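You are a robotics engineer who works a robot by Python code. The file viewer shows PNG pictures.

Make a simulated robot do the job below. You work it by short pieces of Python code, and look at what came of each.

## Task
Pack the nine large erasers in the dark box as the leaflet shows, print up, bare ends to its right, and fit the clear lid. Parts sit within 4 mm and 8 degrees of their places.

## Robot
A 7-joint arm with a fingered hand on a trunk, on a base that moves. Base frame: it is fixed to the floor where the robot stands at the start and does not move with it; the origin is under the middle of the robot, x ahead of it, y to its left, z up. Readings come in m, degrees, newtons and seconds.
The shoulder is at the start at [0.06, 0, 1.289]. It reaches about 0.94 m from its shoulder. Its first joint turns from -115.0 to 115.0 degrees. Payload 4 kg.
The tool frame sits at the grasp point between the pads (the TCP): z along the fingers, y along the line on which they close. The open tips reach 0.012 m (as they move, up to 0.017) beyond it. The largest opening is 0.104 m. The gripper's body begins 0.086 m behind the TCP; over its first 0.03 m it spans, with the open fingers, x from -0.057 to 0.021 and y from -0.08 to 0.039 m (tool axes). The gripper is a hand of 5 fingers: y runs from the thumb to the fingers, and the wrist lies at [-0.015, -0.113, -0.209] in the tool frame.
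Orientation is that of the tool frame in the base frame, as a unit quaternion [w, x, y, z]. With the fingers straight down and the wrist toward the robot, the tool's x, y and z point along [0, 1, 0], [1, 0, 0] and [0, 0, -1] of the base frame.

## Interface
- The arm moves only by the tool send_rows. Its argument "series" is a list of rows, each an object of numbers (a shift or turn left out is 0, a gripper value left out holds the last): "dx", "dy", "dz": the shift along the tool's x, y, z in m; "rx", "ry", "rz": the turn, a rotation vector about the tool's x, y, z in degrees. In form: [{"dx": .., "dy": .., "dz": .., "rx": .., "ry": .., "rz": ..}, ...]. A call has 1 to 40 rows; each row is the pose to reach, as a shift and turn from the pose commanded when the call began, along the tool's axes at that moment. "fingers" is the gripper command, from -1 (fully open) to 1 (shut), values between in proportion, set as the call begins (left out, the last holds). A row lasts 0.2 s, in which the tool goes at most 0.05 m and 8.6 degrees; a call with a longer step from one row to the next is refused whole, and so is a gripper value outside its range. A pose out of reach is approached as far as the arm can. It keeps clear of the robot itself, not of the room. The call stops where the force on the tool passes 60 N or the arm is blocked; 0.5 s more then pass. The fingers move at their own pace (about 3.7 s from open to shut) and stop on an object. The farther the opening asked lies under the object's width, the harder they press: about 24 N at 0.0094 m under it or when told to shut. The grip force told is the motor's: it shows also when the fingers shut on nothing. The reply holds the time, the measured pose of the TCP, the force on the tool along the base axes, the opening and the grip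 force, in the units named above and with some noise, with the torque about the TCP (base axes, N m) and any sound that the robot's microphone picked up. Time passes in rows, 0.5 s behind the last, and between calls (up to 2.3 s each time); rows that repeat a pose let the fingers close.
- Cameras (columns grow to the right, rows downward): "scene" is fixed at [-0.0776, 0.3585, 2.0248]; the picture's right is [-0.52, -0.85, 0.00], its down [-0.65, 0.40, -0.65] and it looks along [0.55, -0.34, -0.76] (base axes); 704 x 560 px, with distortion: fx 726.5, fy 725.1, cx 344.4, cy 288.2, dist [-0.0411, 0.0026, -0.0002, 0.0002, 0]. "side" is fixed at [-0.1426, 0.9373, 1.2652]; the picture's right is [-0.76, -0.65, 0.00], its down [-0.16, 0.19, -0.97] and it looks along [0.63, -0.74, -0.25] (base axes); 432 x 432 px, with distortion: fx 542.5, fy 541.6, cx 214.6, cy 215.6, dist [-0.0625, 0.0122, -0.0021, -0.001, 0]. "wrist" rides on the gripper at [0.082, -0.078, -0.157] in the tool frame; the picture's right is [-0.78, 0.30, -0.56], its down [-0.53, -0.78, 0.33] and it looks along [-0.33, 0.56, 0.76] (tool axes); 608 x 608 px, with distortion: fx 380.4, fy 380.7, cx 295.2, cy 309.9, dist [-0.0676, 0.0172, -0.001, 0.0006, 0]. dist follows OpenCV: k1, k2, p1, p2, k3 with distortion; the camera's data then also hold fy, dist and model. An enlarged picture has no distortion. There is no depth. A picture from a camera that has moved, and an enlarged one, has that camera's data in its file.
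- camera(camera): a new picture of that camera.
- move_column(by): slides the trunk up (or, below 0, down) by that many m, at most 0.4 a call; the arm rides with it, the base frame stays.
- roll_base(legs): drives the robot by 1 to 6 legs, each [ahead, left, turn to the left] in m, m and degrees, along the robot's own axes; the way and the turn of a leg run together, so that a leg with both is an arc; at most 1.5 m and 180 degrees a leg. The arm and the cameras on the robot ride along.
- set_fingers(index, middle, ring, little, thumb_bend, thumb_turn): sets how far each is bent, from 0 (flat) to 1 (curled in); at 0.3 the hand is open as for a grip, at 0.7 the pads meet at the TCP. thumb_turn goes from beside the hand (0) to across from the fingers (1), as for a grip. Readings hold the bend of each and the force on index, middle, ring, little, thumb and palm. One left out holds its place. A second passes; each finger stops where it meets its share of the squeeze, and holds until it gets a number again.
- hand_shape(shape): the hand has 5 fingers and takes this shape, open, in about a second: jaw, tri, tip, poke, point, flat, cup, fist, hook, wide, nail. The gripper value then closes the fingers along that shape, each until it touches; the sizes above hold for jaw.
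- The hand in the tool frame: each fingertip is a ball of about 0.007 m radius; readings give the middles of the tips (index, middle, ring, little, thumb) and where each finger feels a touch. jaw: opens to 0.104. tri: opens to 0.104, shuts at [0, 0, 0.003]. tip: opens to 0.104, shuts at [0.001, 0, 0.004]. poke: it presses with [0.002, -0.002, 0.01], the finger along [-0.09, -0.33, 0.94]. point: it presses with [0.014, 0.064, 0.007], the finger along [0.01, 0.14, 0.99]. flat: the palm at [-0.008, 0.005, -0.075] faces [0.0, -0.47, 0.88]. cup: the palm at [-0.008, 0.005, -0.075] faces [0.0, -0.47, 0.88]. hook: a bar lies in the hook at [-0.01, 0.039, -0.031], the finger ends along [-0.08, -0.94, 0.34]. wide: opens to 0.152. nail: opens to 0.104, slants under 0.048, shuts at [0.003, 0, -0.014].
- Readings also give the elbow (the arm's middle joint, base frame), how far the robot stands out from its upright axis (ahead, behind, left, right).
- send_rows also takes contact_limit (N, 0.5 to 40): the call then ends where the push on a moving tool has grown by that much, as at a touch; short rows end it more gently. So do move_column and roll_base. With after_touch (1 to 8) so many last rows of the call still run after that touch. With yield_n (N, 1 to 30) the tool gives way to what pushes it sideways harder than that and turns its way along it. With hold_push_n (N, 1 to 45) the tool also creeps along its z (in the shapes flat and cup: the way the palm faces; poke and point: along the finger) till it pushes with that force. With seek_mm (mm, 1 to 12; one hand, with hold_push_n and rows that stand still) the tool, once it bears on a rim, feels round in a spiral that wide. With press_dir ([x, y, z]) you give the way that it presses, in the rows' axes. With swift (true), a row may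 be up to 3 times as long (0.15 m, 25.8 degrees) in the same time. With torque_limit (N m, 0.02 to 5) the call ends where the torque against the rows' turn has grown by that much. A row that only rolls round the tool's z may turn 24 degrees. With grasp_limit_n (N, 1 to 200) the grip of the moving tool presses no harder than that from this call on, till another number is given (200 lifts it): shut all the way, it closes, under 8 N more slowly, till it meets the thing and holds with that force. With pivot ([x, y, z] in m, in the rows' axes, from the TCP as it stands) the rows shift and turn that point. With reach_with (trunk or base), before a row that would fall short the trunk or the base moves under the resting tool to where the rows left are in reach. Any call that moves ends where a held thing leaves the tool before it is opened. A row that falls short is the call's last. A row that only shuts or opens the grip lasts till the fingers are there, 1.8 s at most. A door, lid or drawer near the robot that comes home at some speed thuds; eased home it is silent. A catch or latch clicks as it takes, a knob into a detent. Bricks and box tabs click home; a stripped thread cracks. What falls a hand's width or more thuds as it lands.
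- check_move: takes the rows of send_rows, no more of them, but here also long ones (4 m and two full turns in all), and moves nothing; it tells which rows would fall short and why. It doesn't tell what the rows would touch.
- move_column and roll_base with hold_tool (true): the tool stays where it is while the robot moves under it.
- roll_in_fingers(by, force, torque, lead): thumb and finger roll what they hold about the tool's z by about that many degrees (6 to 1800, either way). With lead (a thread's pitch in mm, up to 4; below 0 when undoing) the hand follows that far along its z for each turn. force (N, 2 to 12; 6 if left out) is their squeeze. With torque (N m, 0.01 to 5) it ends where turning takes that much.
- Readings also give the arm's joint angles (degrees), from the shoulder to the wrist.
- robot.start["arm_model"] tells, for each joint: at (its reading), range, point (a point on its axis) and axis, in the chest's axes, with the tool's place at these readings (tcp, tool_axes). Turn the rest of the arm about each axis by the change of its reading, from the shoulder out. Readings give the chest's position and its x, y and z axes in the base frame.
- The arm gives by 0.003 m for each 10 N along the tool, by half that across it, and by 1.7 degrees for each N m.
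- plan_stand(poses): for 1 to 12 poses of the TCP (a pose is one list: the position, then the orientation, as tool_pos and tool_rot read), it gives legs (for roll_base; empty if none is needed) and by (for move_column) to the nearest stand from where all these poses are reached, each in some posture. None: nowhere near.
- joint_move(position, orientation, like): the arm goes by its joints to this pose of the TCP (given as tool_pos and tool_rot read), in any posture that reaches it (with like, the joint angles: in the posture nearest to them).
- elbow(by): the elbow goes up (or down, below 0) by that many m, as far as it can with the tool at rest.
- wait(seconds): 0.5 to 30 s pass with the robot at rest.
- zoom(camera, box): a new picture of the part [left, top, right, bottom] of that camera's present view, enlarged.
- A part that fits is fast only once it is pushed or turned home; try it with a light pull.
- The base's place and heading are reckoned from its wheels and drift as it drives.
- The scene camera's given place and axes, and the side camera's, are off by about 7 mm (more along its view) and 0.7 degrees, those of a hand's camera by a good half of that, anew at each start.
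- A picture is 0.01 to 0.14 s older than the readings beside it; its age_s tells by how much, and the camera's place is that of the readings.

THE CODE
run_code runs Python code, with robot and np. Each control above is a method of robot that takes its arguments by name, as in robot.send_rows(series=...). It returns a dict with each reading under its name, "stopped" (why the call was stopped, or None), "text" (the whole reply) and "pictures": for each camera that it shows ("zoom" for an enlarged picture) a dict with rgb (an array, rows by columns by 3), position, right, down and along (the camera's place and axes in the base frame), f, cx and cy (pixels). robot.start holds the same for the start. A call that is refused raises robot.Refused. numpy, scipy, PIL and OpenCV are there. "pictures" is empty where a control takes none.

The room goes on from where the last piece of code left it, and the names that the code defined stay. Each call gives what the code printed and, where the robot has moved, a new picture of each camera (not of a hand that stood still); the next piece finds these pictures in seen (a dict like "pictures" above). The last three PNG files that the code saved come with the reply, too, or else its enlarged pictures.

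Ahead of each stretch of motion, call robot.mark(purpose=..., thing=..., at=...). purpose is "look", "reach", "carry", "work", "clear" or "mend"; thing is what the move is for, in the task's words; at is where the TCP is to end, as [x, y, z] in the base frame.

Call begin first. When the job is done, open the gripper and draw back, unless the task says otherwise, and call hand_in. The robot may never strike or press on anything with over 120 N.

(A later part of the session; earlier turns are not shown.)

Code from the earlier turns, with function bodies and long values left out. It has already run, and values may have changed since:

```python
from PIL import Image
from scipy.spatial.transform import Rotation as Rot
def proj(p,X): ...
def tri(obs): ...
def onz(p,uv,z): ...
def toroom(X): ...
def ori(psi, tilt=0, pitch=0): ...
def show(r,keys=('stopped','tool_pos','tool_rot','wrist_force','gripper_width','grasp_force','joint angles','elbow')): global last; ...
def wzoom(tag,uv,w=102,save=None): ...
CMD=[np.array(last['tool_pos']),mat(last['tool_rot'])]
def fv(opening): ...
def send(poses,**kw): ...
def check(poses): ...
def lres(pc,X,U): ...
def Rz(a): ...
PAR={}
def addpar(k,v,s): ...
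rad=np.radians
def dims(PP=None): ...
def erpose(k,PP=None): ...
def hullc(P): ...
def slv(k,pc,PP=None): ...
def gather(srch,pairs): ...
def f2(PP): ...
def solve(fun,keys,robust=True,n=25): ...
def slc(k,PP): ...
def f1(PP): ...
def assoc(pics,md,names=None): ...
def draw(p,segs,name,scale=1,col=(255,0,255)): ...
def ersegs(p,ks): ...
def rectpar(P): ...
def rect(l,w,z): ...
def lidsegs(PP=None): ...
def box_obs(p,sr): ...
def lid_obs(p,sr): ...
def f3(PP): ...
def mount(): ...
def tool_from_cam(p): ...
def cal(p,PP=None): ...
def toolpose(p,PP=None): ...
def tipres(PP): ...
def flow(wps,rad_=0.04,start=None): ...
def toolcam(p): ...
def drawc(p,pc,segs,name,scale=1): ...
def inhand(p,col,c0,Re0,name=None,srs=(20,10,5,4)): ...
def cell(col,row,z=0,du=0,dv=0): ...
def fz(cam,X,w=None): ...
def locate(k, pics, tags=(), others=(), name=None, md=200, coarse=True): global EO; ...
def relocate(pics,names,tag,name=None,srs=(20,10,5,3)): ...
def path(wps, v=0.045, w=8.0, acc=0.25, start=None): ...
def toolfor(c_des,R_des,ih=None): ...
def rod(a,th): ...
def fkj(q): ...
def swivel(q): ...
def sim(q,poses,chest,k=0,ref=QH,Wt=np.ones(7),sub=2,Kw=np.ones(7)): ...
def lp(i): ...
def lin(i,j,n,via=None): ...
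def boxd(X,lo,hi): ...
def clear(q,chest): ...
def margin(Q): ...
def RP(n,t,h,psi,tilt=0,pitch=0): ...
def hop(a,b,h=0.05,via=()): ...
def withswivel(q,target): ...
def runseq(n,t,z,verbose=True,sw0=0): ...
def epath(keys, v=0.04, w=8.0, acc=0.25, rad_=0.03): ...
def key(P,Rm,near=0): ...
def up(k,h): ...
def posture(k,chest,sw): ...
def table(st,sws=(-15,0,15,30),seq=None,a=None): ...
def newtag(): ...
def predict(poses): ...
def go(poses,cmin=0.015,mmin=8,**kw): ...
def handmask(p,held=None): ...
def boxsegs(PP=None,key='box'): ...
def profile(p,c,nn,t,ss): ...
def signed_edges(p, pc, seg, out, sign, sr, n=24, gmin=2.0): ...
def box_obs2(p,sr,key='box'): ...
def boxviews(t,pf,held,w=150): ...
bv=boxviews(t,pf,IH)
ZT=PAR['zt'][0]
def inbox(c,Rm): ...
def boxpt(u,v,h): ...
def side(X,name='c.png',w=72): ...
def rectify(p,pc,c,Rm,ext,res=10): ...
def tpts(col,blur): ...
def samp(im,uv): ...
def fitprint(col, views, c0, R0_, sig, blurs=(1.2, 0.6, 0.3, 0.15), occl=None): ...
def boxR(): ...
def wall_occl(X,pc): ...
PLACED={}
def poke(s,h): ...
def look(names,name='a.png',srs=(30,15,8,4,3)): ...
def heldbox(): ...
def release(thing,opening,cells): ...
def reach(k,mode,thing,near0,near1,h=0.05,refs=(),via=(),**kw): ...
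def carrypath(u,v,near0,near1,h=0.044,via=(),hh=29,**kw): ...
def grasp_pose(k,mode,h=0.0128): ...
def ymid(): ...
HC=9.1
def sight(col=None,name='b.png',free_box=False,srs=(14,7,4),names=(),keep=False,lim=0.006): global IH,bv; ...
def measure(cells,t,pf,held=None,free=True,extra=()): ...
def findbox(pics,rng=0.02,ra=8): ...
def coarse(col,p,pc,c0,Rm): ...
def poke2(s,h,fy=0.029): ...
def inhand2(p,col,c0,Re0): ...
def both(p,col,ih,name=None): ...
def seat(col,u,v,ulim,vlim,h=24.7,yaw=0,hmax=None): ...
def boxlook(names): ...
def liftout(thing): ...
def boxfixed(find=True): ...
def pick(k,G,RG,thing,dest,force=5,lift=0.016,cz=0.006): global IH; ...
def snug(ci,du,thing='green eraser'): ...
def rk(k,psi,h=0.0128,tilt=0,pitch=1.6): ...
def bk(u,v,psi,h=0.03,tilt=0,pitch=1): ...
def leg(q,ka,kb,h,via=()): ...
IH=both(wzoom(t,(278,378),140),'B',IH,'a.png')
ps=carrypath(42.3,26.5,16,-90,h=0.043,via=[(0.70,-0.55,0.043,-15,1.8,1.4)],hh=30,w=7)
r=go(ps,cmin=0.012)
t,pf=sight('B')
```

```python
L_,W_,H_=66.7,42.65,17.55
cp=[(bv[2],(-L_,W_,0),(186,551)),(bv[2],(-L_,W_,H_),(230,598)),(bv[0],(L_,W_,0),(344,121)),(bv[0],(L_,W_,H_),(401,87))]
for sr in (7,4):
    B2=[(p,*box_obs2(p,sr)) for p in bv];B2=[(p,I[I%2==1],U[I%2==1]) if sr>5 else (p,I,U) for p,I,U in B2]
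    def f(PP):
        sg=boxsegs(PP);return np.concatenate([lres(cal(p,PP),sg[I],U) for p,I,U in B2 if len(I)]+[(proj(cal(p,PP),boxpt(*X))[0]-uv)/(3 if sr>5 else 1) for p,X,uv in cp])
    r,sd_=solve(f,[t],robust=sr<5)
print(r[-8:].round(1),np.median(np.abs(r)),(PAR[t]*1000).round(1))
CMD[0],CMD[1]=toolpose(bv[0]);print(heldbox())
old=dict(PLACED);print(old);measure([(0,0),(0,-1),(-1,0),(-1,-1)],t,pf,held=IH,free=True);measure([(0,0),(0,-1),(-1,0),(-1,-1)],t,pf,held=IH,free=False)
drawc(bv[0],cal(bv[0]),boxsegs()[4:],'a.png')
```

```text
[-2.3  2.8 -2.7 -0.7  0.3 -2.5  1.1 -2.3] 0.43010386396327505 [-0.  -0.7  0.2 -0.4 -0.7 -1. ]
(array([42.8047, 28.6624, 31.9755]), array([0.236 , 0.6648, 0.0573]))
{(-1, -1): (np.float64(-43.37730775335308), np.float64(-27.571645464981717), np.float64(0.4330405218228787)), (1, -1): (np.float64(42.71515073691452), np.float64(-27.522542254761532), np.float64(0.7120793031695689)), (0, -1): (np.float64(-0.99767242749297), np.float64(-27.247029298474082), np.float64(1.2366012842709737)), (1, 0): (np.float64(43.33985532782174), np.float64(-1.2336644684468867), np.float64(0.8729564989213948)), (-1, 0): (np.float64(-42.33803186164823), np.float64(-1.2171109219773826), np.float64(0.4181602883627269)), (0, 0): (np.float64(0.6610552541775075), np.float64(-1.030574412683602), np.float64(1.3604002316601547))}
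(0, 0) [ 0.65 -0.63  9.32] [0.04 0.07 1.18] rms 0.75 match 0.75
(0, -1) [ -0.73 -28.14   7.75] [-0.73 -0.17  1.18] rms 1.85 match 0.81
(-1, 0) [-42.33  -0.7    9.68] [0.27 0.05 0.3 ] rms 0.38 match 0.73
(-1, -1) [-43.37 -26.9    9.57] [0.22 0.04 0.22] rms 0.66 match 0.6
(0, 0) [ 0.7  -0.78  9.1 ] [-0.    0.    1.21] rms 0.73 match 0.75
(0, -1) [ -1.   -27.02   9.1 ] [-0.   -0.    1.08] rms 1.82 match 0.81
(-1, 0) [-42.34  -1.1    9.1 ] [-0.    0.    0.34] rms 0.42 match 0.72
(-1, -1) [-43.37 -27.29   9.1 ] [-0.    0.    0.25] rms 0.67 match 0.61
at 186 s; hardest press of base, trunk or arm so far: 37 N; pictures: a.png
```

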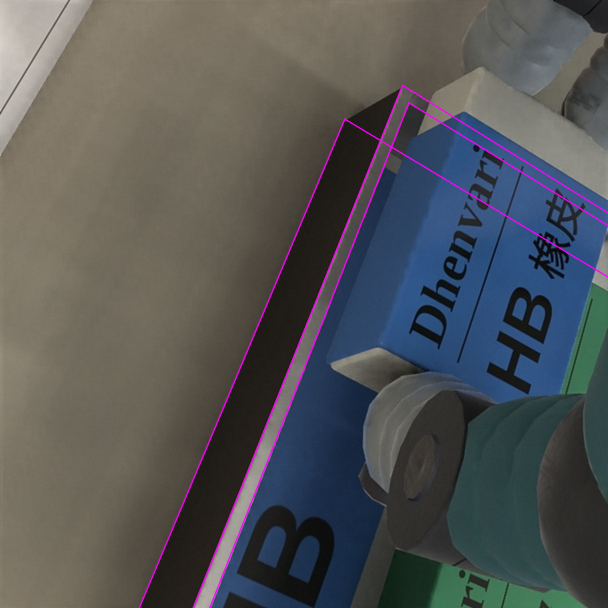

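```python
REFU={(0,0):0.68,(-1,0):-42.34,(-1,-1):-43.37,(0,-1):-1.0}
def sight2(col=None,name=None,keep=True,refs=((0,0),(-1,0),(-1,-1))):
    t,pf=sight(col,name=None,keep=keep,lim=0.01);d=[]
    for (ci,ri) in refs:
        cl='OGB'[ri+1];u,v,a=PLACED[ci,ri];u=REFU[ci,ri];c0=boxpt(u,v,HC);uv=proj(cal(pf),c0+[0,0,.007])[0]
        p=wzoom(t,uv,150);p['mask']=handmask(p,IH if col else None)
        try: sc_,du,dv,a2=coarse(cl,p,cal(p),c0,boxR())
        except Exception: continue
        if sc_<0.4: continue
        o=fitprint(cl,[(p,cal(p))],boxpt(u+du,v+dv,HC),boxR()@Rz(a),[.003,.003,1e-7,1e-6,1e-6,rad(5)],blurs=(0.6,0.3,0.15),occl=wall_occl)
        if o and o[2]<1.2: d.append(inbox(*o[:2])[0][:2]-[u,v])
    print('print refs',np.round(d,2));du=np.median(np.array(d)[:,0])
    PAR[t][:3]-=boxR()[:,0]*du/1000;CMD[0],CMD[1]=toolpose(pf)
    print('tag',(PAR[t]*1000).round(1),'tool',inbox(*CMD)[0].round(2))
    if col: print('HELD',*[x.round(2) for x in heldbox()])
    if name: drawc(bv[0],cal(bv[0]),boxsegs()[4:],name)
    return t,pf
r=send(path([toolfor(boxpt(42.7,26.7,28),boxR()@Rz(0.3)),toolfor(boxpt(42.7,26.6,25.3),boxR()@Rz(0.3))],v=0.005,acc=0.5))
t,pf=sight2('B','b.png');h=side(CMD[0],'c.png',72)
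```

```text
{'stopped': None, 'tool_pos': [0.8955, -0.4282, 0.8319], 'tool_rot': [0.021, 0.994, 0.103, -0.011], 'wrist_force': [-0.4, 0.1, 2.0], 'gripper_width': 0.038, 'grasp_force': 4.9, 'joint angles': [13.9, 49.7, -35.7, 60.4, -8.2, 54.3, 60.7], 'elbow': [0.5714, -0.1315, 1.1147]}
  err mm [-1.0778 -0.7497 -0.9684] deg [-0.0454 -0.204  -0.0923] tips [[0.0094, 0.0243, 0.0037], [-0.0094, 0.0258, 0.0041], [0.0004, -0.0273, 0.0029]] [1.9, 2.5, 0.1, 0.0, 4.6, 0.1]
  by print mm [-0.17 -0.8   8.45] rot [-1.1  -0.42 -0.06] rms 0.85
box fit [160, 160, 160, 7, 160, 163, 160] med 0.45 [-0.6  1.9  1.1 -0.1  0.3 -0.8] tool-cmd [-1.4  1.1 -0.4]
held eraser in box [41.28 25.5  24.92] [ 0.1  -0.05  0.13]
print refs [[-2.18  0.04]
 [-2.14  0.03]
 [-2.14  0.03]]
tag [-0.1 -0.2  1.1 -0.1  0.3 -0.8] tool [44.83 25.35 32.43]
HELD [43.42 25.5  24.92] [ 0.1  -0.05  0.13]
at 187 s; hardest press of base, trunk or arm so far: 37 N; pictures: scene, wrist, side, b.png, c.png
```

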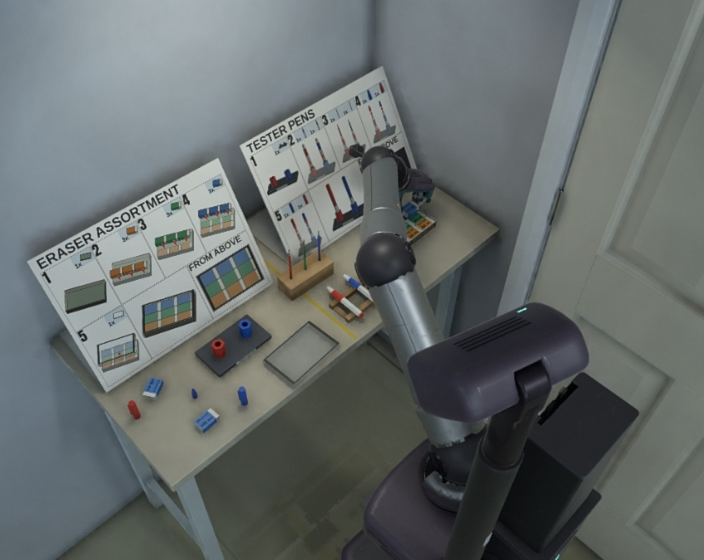

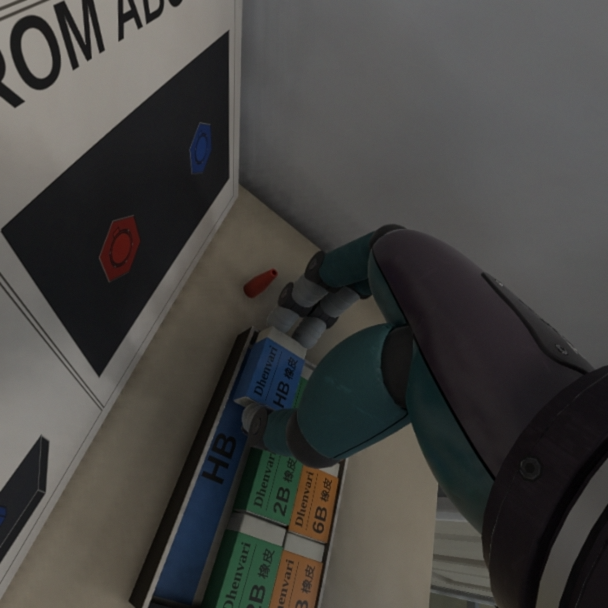

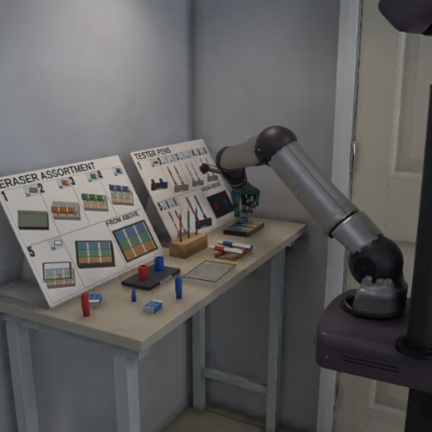

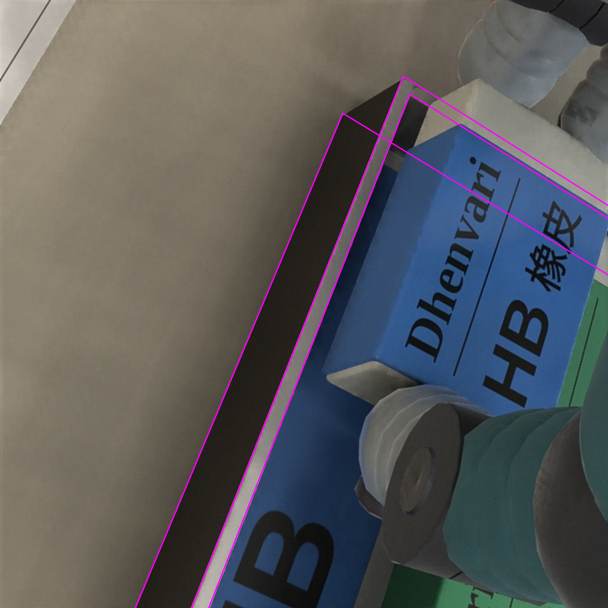

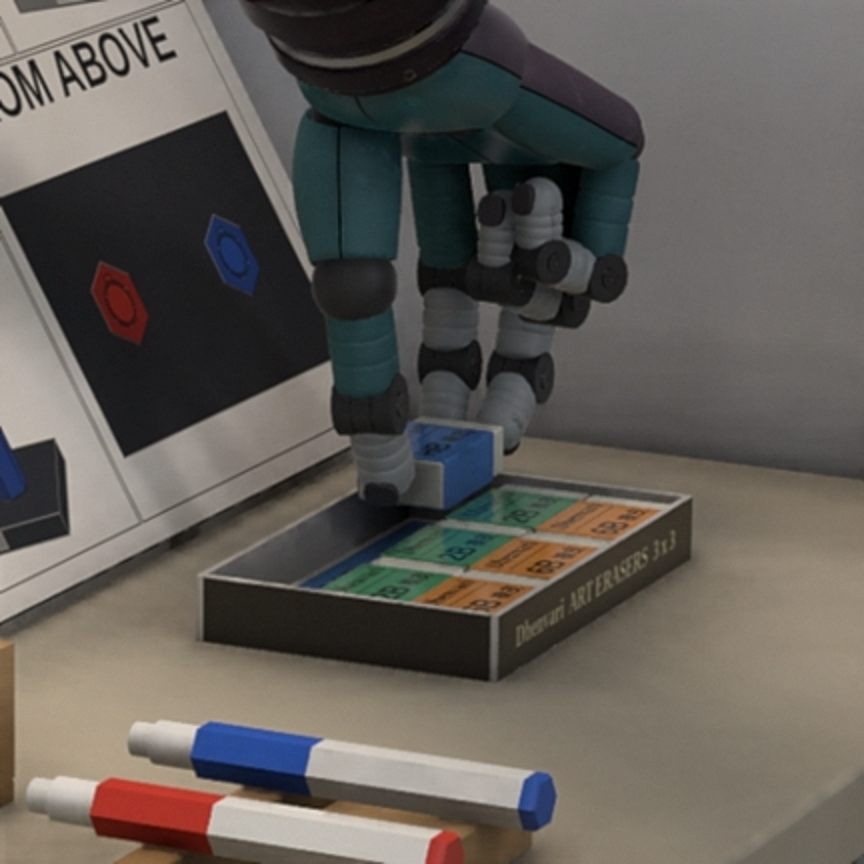

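```python
Rb=boxR()@Rz(0.3)
r=send(path([toolfor(boxpt(42.6,26.3,24.6),Rb),toolfor(boxpt(42.6,26.4,21.4),Rb)],v=0.003,acc=0.5));print(r.get('touch'))
t,pf=sight2('B','b.png');h=side(CMD[0],'c.png',72)
```

```text
{'stopped': None, 'tool_pos': [0.8969, -0.4271, 0.8281], 'tool_rot': [0.021, 0.995, 0.101, -0.01], 'wrist_force': [-0.6, -1.0, 3.3], 'gripper_width': 0.038, 'grasp_force': 5.2, 'joint angles': [13.7, 50.1, -35.8, 60.5, -8.2, 54.0, 61.2], 'elbow': [0.5709, -0.1267, 1.1171]}
  err mm [ 0.54    0.2997 -0.8684] deg [-0.034  -0.3239 -0.3295] tips [[0.0094, 0.0243, 0.0037], [-0.0094, 0.0258, 0.0041], [0.0004, -0.0273, 0.0029]] [3.0, 1.9, 0.0, 0.0, 4.2, 0.0]
[[0.0092, 0.0197, 0.0035], [-0.0082, 0.0202, 0.0045], None, None, [0.0004, -0.0218, 0.0028]]
  by print mm [-0.77 -0.38  6.75] rot [-5.22 -0.31  0.42] rms 0.69
box fit [139, 139, 140, 7, 140, 144, 140] med 0.43 [-1.1  1.4  1.3 -0.1  0.9  0. ] tool-cmd [-0.3  2.1  0.5]
held eraser in box [40.52 26.58 21.9 ] [ 0.19 -0.16  0.02]
print refs [[-2.04 -0.01]
 [-2.06 -0.02]
 [-2.04 -0.04]]
tag [-0.6 -0.5  1.3 -0.1  0.9  0. ] tool [43.95 26.42 29.41]
HELD [42.56 26.58 21.9 ] [ 0.19 -0.16  0.02]
at 188 s; hardest press of base, trunk or arm so far: 37 N; pictures: scene, wrist, side, b.png, c.png
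```

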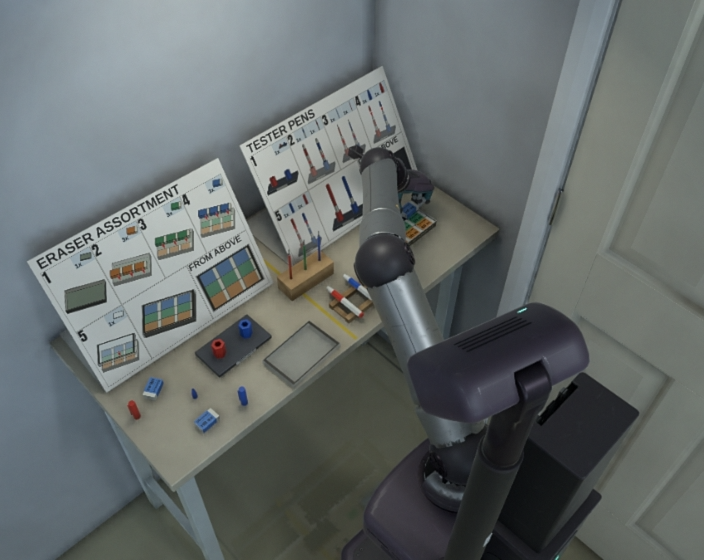

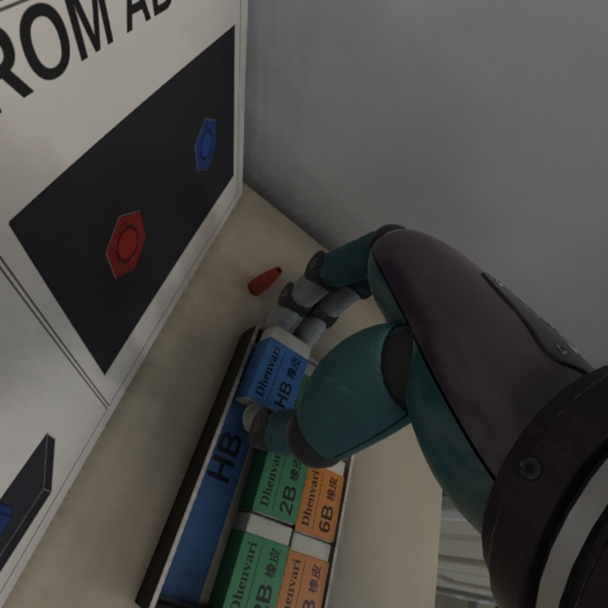

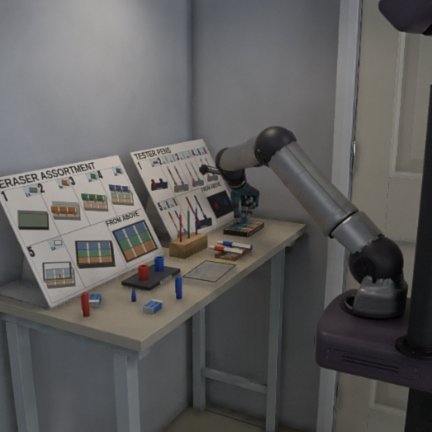

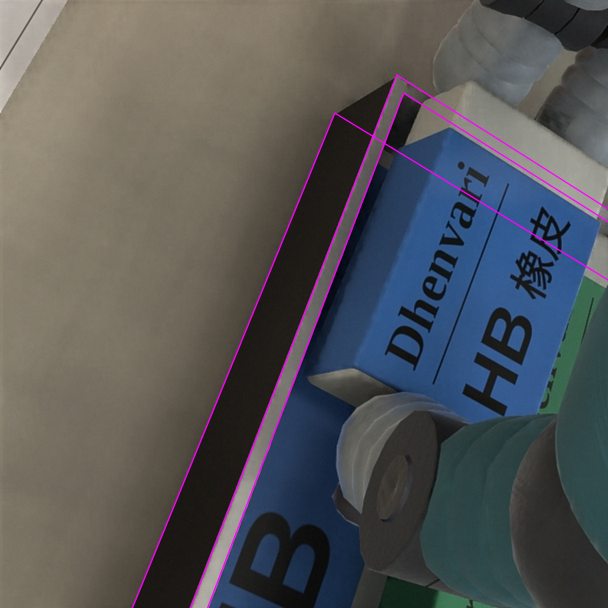

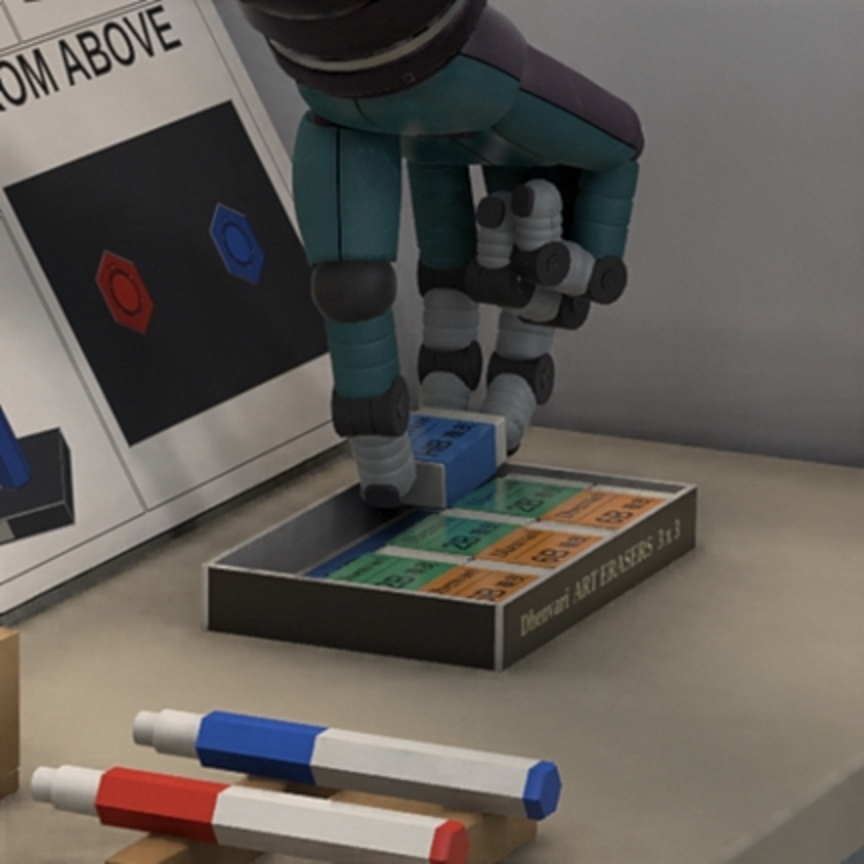

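```python
p=wzoom(t,(278,378),135);e=inhand(p,'B',*IH,'a.png',srs=(14,7,4));f=inhand2(p,'B',*e)
for ih in (e,f):
    c,Re=CMD[0]+CMD[1]@ih[0],CMD[1]@ih[1];print(inbox(c,Re),[inbox(c+Re@np.array([21,s*13,-6.9])/1000,Re)[0].round(2) for s in(-1,1)])
print(dims(),PAR['bdim'])
q=wzoom(t,(280,345),102);Image.fromarray(np.clip(q['rgb']*1.9,0,255).astype(np.uint8)).resize((912,912),Image.BICUBIC).save('b.png')
boxfixed
```

```text
in hand mm [ 2.5  -4.02  0.84] rot [-1.01 -1.29  1.1 ] n 46 med 1.05 sd [0.2  0.22 0.39] [0.36 0.5  0.16]
  by print mm [-0.78 -0.38  6.76] rot [-4.21  0.92 -0.73] rms 0.68
(array([40.0509, 29.0198, 28.3401]), array([-1.0885, -1.1578, -1.0987])) [array([60.93, 15.49, 22.12]), array([61.43, 41.48, 21.63])]
(array([43.8218, 25.4684, 22.6651]), array([-0.2886, -5.3716, -0.2708])) [array([65.31, 12.34, 17.82]), array([65.44, 38.34, 17.7 ])]
{'L': np.float64(0.04117951582013047), 'W': np.float64(0.02574964718392519), 'H': np.float64(0.013723821632358508), 'SL': np.float64(0.033412955212022075)} [0.1334 0.0853 0.0175 0.0019]
at 188 s; hardest press of base, trunk or arm so far: 37 N; pictures: a.png, b.png
```

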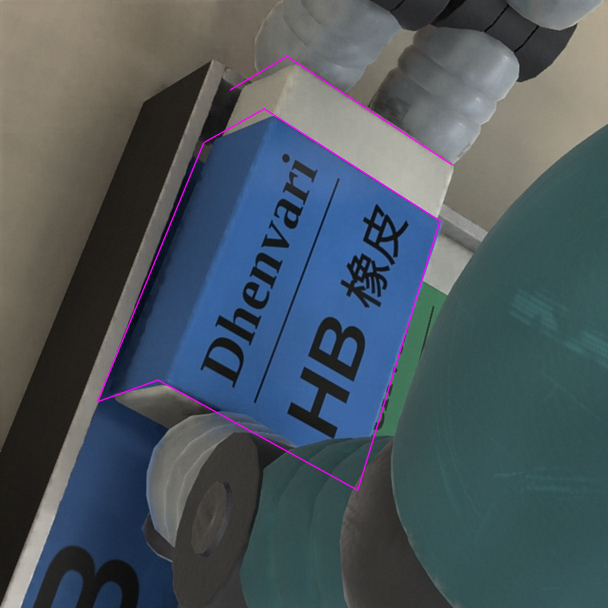

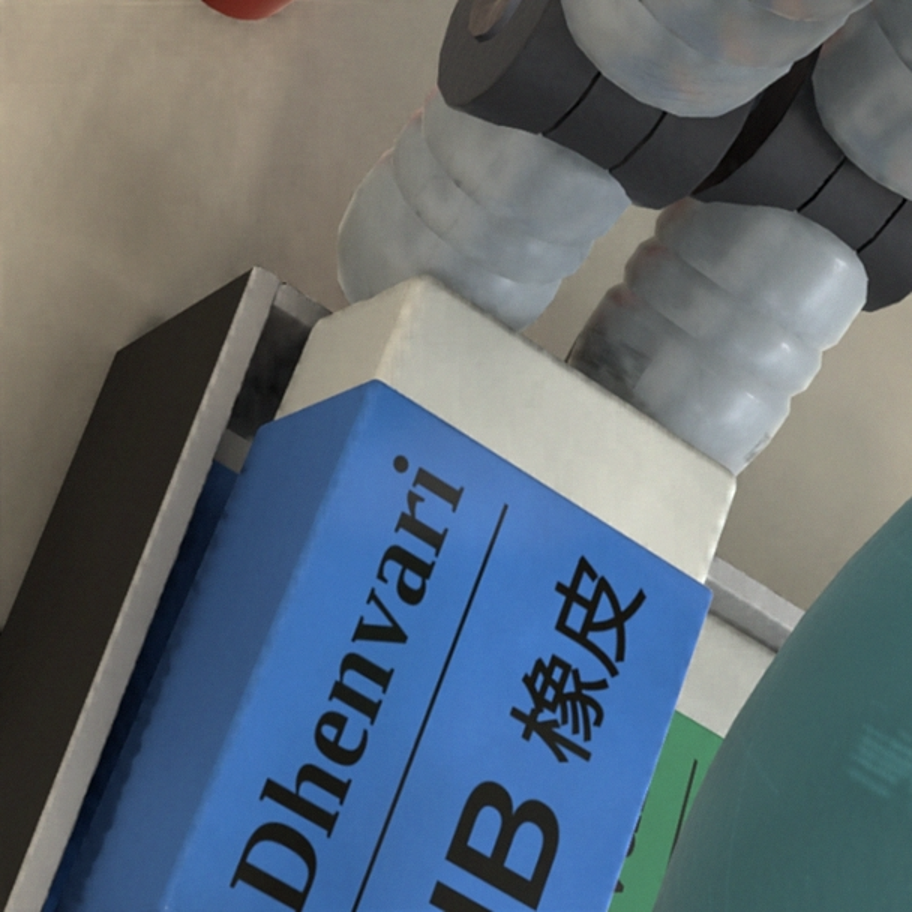

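```python
IH=f;x,_=inbox(*CMD);Rm=CMD[1]
r=send([(boxpt(x[0]-0.3,x[1],x[2]+0.9),Rm),(boxpt(x[0]-2.0,x[1]+0.7,x[2]+0.9),Rm)]);print(r.get('touch'))
t,pf=sight2('B','a.png')
q=wzoom(t,(280,345),102);Image.fromarray(np.clip(q['rgb']*1.9,0,255).astype(np.uint8)).resize((912,912),Image.BICUBIC).save('b.png')
```

```text
{'stopped': None, 'tool_pos': [0.8954, -0.4255, 0.8294], 'tool_rot': [0.02, 0.995, 0.102, -0.01], 'wrist_force': [-0.3, -0.1, -1.5], 'gripper_width': 0.0378, 'grasp_force': 5.1, 'joint angles': [13.3, 49.7, -35.8, 61.0, -8.3, 53.9, 61.3], 'elbow': [0.5694, -0.1279, 1.1171]}
  err mm [-1.3094 -0.3035 -0.9735] deg [ 0.1945 -0.091   0.0624] tips [[0.0094, 0.0243, 0.0037], [-0.0094, 0.0258, 0.0041], [0.0004, -0.0273, 0.0029]] [2.4, 1.7, 0.1, 0.0, 4.0, 0.0]
[[0.0091, 0.0201, 0.0038], [-0.0083, 0.0203, 0.0049], None, None, [0.0001, -0.0221, 0.0027]]
  by print mm [-0.69 -0.32  7.13] rot [ 0.96  0.47 -0.15] rms 0.74
box fit [171, 171, 171, 171, 171, 171, 171] med 0.39 [ 0.1  0.5  0.2  0.1  1.1 -1. ] tool-cmd [-1.   0.9 -1.3]
held eraser in box [40.67 25.37 22.26] [-0.32 -5.2  -0.23]
print refs [[-0.01  0.  ]
 [-0.01  0.01]
 [-0.04  0.02]]
tag [ 0.1  0.5  0.2  0.1  1.1 -1. ] tool [40.83 26.33 29.01]
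HELD [40.68 25.37 22.26] [-0.32 -5.2  -0.23]
at 189 s; hardest press of base, trunk or arm so far: 37 N; pictures: scene, wrist, side, a.png, b.png
```

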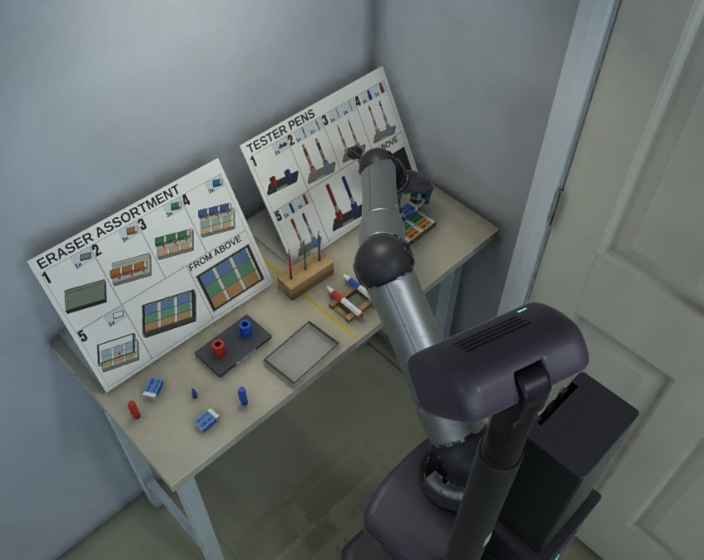

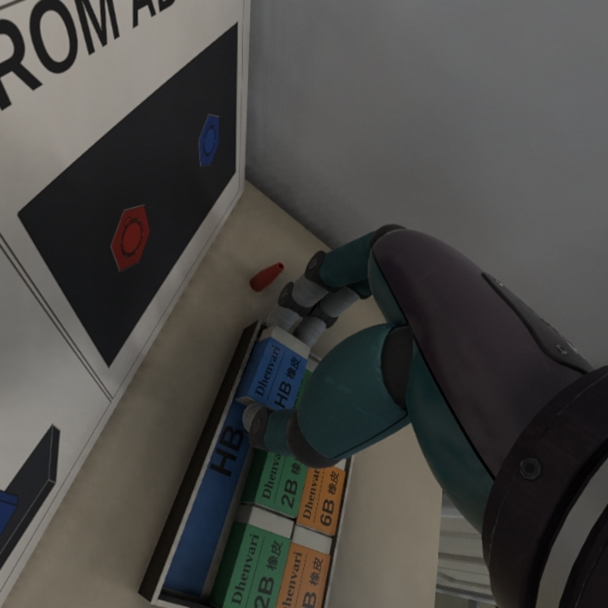

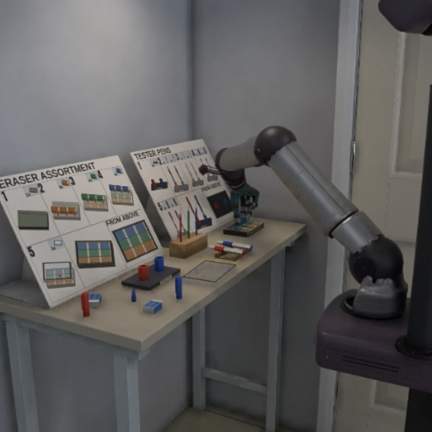

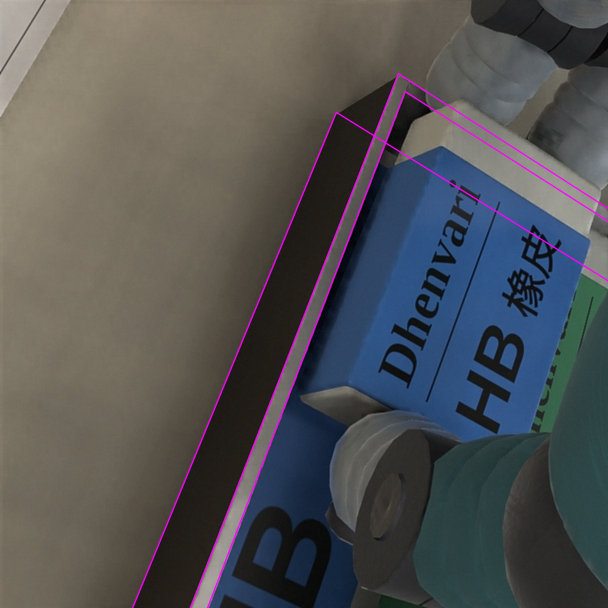

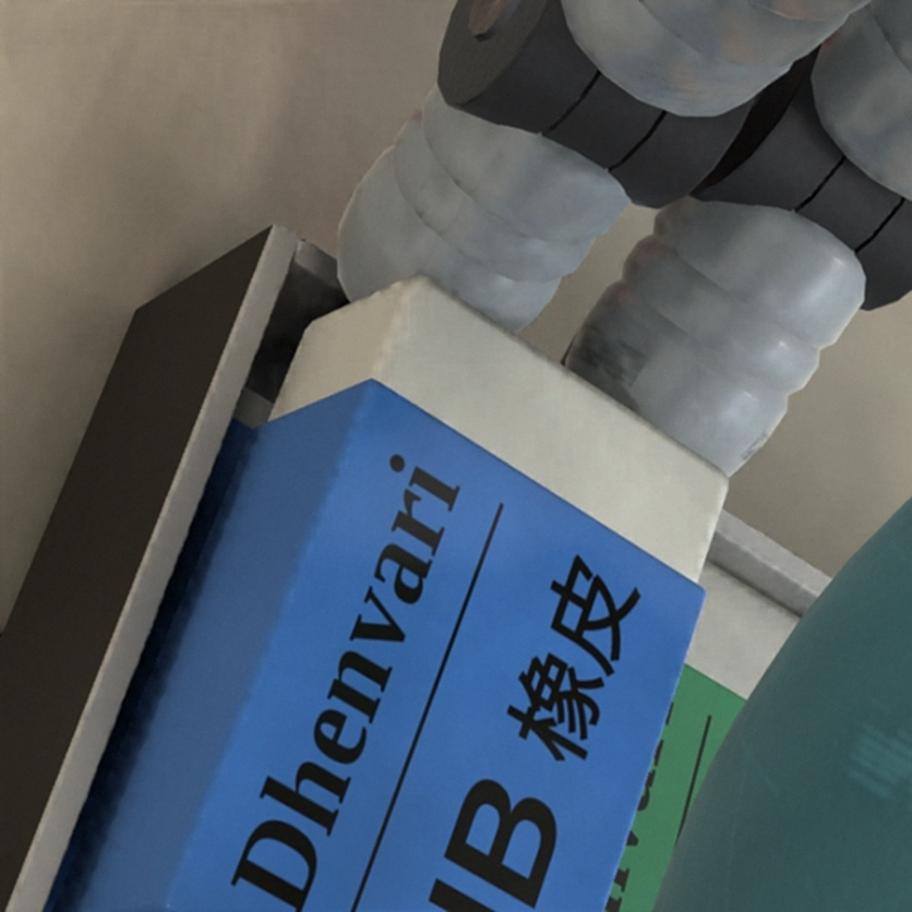

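```python
x,_=inbox(*CMD);Rm=CMD[1]
r=send([(boxpt(x[0]+0.6,x[1]+0.8,x[2]-0.8),Rm)])
t,pf=sight2('B');x,_=heldbox()
if x[0]<42.6 and 25.3<x[1]<27.4:
    robot.mark(purpose='clear',thing='blue eraser',at=list(map(float,CMD[0]+[0,0,0.02])))
    r=send([tuple(CMD)],fingers=fv(0.048))
    t,pf=sight2(None);measure([(1,1)],t,pf,free=True)
a=wzoom(t,(270,380),200);Image.fromarray(np.clip(a['rgb']*1.6,0,255).astype(np.uint8)).save('a.png');h=side(CMD[0],'c.png',72)
```

```text
{'stopped': None, 'tool_pos': [0.8959, -0.4256, 0.8292], 'tool_rot': [0.02, 0.994, 0.102, -0.012], 'wrist_force': [-1.0, 0.2, 0.3], 'gripper_width': 0.0378, 'grasp_force': 4.5, 'joint angles': [13.3, 49.9, -35.8, 60.8, -8.2, 54.0, 61.3], 'elbow': [0.5694, -0.1279, 1.1171]}
  err mm [-0.6936 -0.9145  0.9333] deg [0.0135 0.0681 0.0282] tips [[0.0094, 0.0243, 0.0037], [-0.0094, 0.0258, 0.0041], [0.0004, -0.0273, 0.0029]] [2.5, 3.1, 0.0, 0.1, 4.2, 0.1]
  by print mm [-0.69 -0.37  7.08] rot [ 0.91  0.24 -0.09] rms 0.72
box fit [181, 181, 181, 177, 181, 177, 177] med 0.4 [-0.1  0.6  0.1  0.1 -0.4 -0.9] tool-cmd [-0.6  0.4  0.5]
held eraser in box [40.74 25.63 22.  ] [-0.36 -5.23 -0.22]
print refs [[-0.06  0.01]
 [-0.03  0.03]
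 [-0.06  0.  ]]
tag [-0.1  0.5  0.1  0.1 -0.4 -0.9] tool [40.94 26.59 28.74]
HELD [40.8  25.63 22.  ] [-0.36 -5.23 -0.22]
{'stopped': None, 'tool_pos': [0.8958, -0.4242, 0.8283], 'tool_rot': [0.021, 0.994, 0.103, -0.012], 'wrist_force': [-0.1, 0.5, 0.1], 'gripper_width': 0.047, 'grasp_force': 0.0, 'joint angles': [13.5, 50.1, -35.7, 60.5, -8.2, 54.1, 61.2], 'elbow': [0.5727, -0.1308, 1.1143]}
  err mm [-0.1615  0.1385 -0.5057] deg [-0.0686  0.0206  0.1403] tips [[0.009, 0.0312, 0.0043], [-0.0096, 0.0315, 0.0032], [0.0, -0.0318, 0.0032]] [0.0, 0.0, 0.0, 0.1, 0.0, 0.0]
box fit [203, 203, 203, 202, 202, 202, 202] med 0.41 [ 0.5 -0.3 -0.1 -0.7 -1.8 -0.8] tool-cmd [ 1.1 -0.6 -0.5]
print refs [[ 0.11 -0.03]
 [ 0.12 -0.  ]
 [ 0.12  0.  ]]
tag [ 0.5 -0.2 -0.1 -0.7 -1.8 -0.8] tool [41.68 27.53 28.29]
(1, 1) [40.57 26.45  8.67] [-0.42  0.15 -0.43] rms 0.7 match 0.86
at 191 s; hardest press of base, trunk or arm so far: 37 N; pictures: scene, wrist, side, a.png, c.png
```

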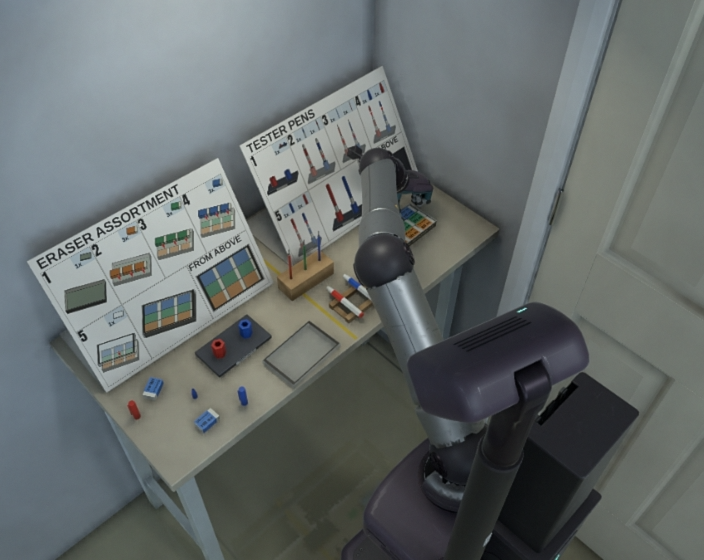

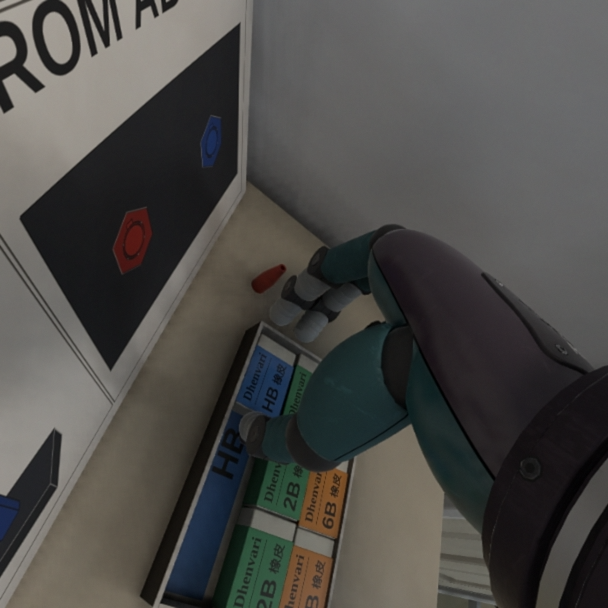

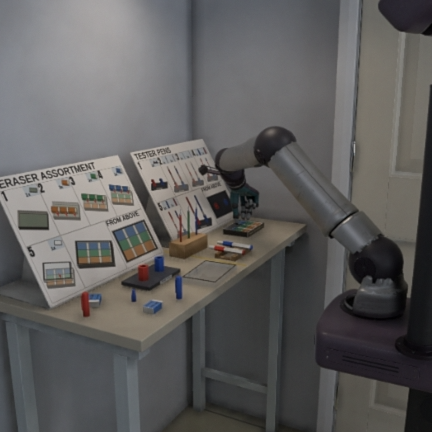

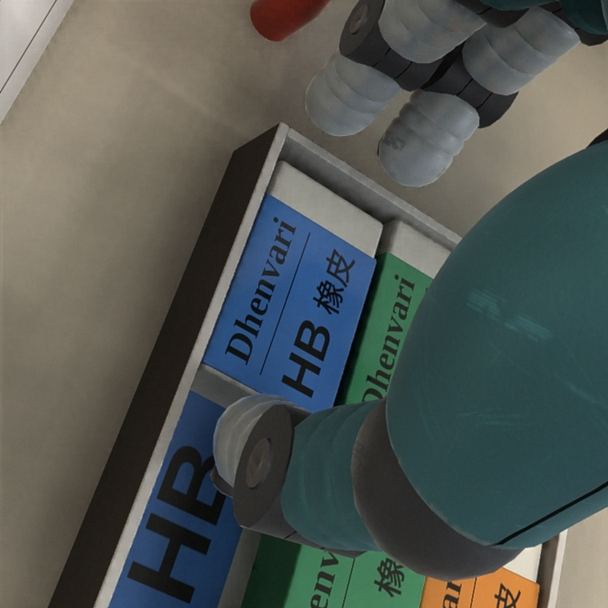

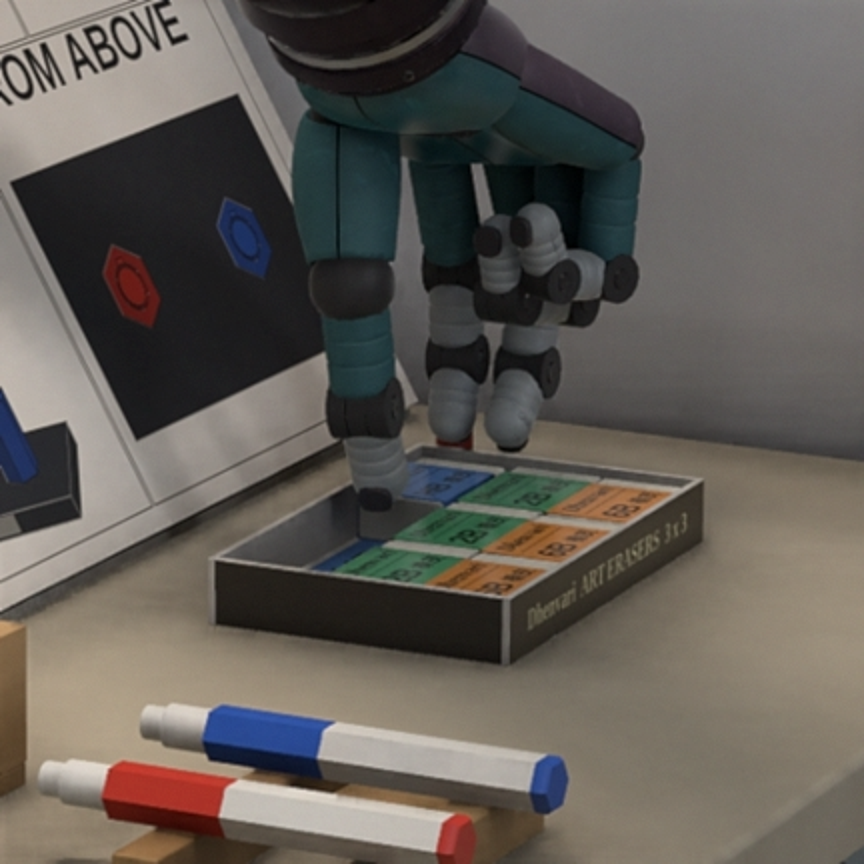

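```python
x,y,a=PAR['B1'];RH=ori(a-5,3,1.6);G1=np.array([x,y,ZT+0.013])-RH[:,1]*0.003+RH[:,0]*0.001;PH=boxpt(-32.54,-90.92,31.88)
hs=cal(fz('side',G1,72))
def ray_(pc,uv):
    d=np.array(pc['right'])*(uv[0]-pc['cx'])/pc['f']+np.array(pc['down'])*(uv[1]-pc['cy'])/pc.get('fy',pc['f'])+np.array(pc['along']);return np.array(pc['position']),d/np.linalg.norm(d)
def ontx(pc,uv,xx):
    o,d=ray_(pc,np.array(uv)/2);o=RH.T@(o-PH);d=RH.T@d;return ((o+d*(xx-o[0])/d[0])*1000).round(1)
for nm,uv,xx in [('itip',(300,372),.010),('iDIP',(270,326),.019),('iPIP',(261,232),.019),('iPIP back',(234,228),.012),('mPIP back',(198,205),-.009),('mDIP back',(231,312),-.009),('thumb tip',(568,383),0),('thumb back',(634,320),0.0)]: print(nm,ontx(hs,uv,xx))
X=np.r_[PAR['B2'][:2],ZT+0.02];a1=fz('scene',X,118);a2=fz('side',X,80)
Image.fromarray(a1['rgb']).save('a.png');Image.fromarray(a2['rgb']).resize((864,864),Image.BICUBIC).save('b.png')
print(PAR['B2'],PAR['B3'])
```

```text
itip [10.  31.9  2.8]
iDIP [ 19.   38.9 -11.8]
iPIP [ 19.   42.1 -36.4]
iPIP back [ 12.   50.  -34.7]
mPIP back [ -9.   62.4 -33.4]
mDIP back [-9.  52.9 -5.4]
thumb tip [  0.  -35.1   3.1]
thumb back [  0.  -50.8 -15.1]
[  0.7545   0.2787 135.6196] [  0.6352   0.2175 -73.4906]
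at 191 s; hardest press of base, trunk or arm so far: 37 N; pictures: a.png, b.png
```

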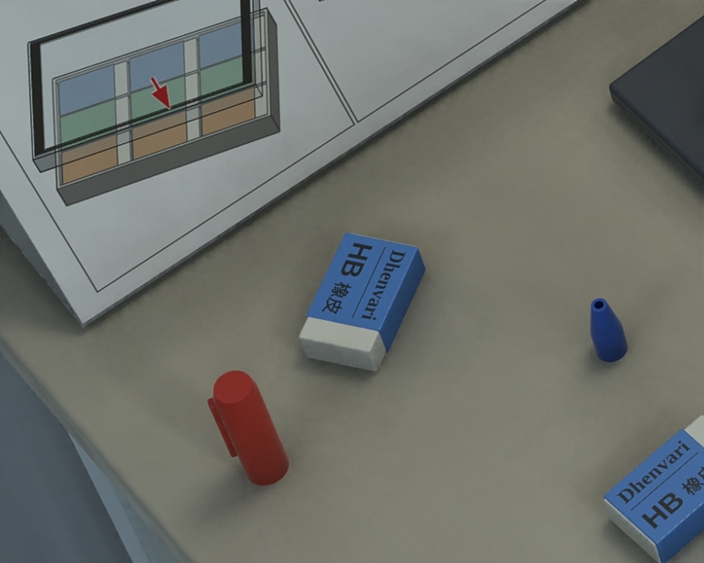

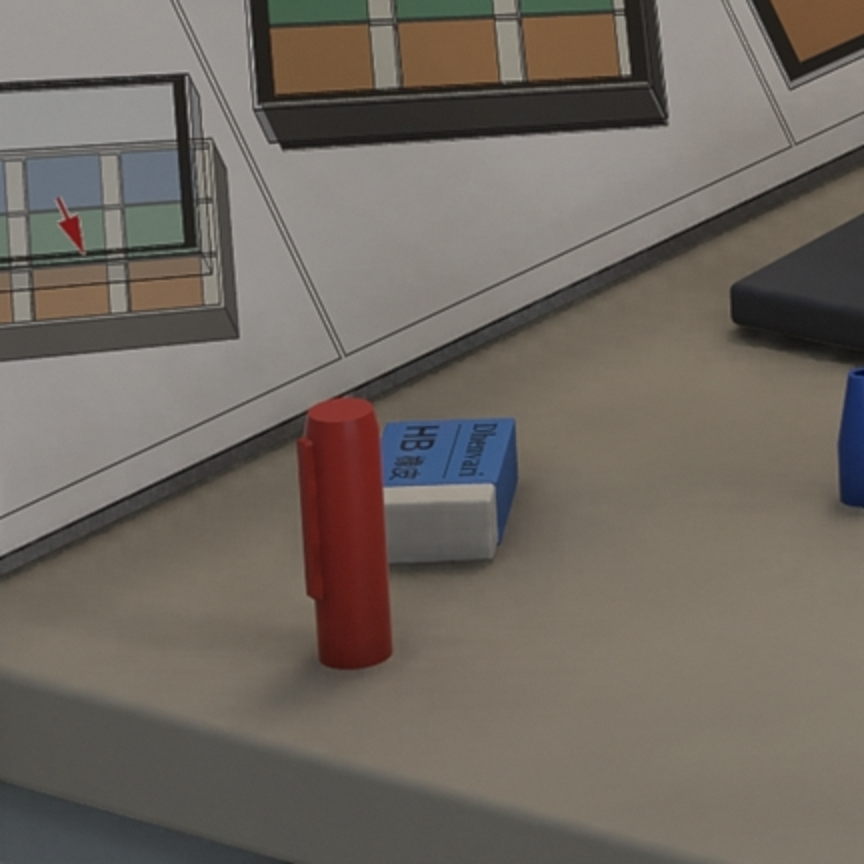

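```python
ct,e1=tri([(cal(a1),(233,386)),(cal(a2),(170.5,204.5))]);cb=onz(cal(a1),(266,467),ZT);c,Re=erpose('B2')
RG=ori(PAR['B2'][2],0,0);print(toroom(ct),e1,toroom(cb),'in tool',(RG.T@(ct-c)*1000).round(1),(RG.T@(cb-c)*1000).round(1));REDCAP=ct
x,_=inbox(*CMD)
robot.mark(purpose='clear',thing='blue eraser',at=list(map(float,boxpt(x[0]-15,x[1]-12,62))))
r=send(path([(boxpt(x[0],x[1],42),CMD[1]),(boxpt(x[0]-15,x[1]-12,62),CMD[1])],v=0.018,acc=0.5))
r=robot.hand_shape(shape='tip');show(r);print(r['fingertips'])
h=side(CMD[0],'c.png',72)
```

```text
[0.7716 0.1592 0.8499] [0.0002 0.0002] [0.7717 0.16   0.8001] in tool [ -8.3  61.2 -43. ] [-8.9 61.8  6.9]
{'stopped': None, 'tool_pos': [0.8806, -0.4135, 0.8631], 'tool_rot': [0.021, 0.994, 0.102, -0.011], 'wrist_force': [0.1, 0.1, 0.7], 'gripper_width': 0.0467, 'grasp_force': 0.1, 'joint angles': [11.4, 45.3, -36.8, 63.2, -9.2, 56.1, 60.4], 'elbow': [0.5513, -0.1188, 1.1347]}
  err mm [-1.2804 -0.4548  1.0386] deg [ 0.0245 -0.0387 -0.0592] tips [[0.009, 0.0312, 0.0043], [-0.0096, 0.0315, 0.0032], [0.0, -0.0318, 0.0032]] [0.0, 0.0, 0.0, 0.0, 0.0, 0.0]
{'stopped': None, 'tool_pos': [0.8808, -0.4134, 0.8632], 'tool_rot': [0.021, 0.994, 0.103, -0.012], 'wrist_force': [-0.2, -0.4, -0.7], 'gripper_width': 0.0959, 'grasp_force': 0.0, 'joint angles': [11.4, 45.3, -36.8, 63.1, -9.2, 56.2, 60.3], 'elbow': [0.5513, -0.1188, 1.1347]}
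[[-0.0009, 0.0569, 0.003], [-0.0092, -0.0038, -0.0434], [-0.0253, -0.0069, -0.0569], [-0.0361, -0.0085, -0.0621], [-0.0002, -0.059, 0.0016]]
at 193 s; hardest press of base, trunk or arm so far: 37 N; pictures: scene, wrist, side, c.png
```

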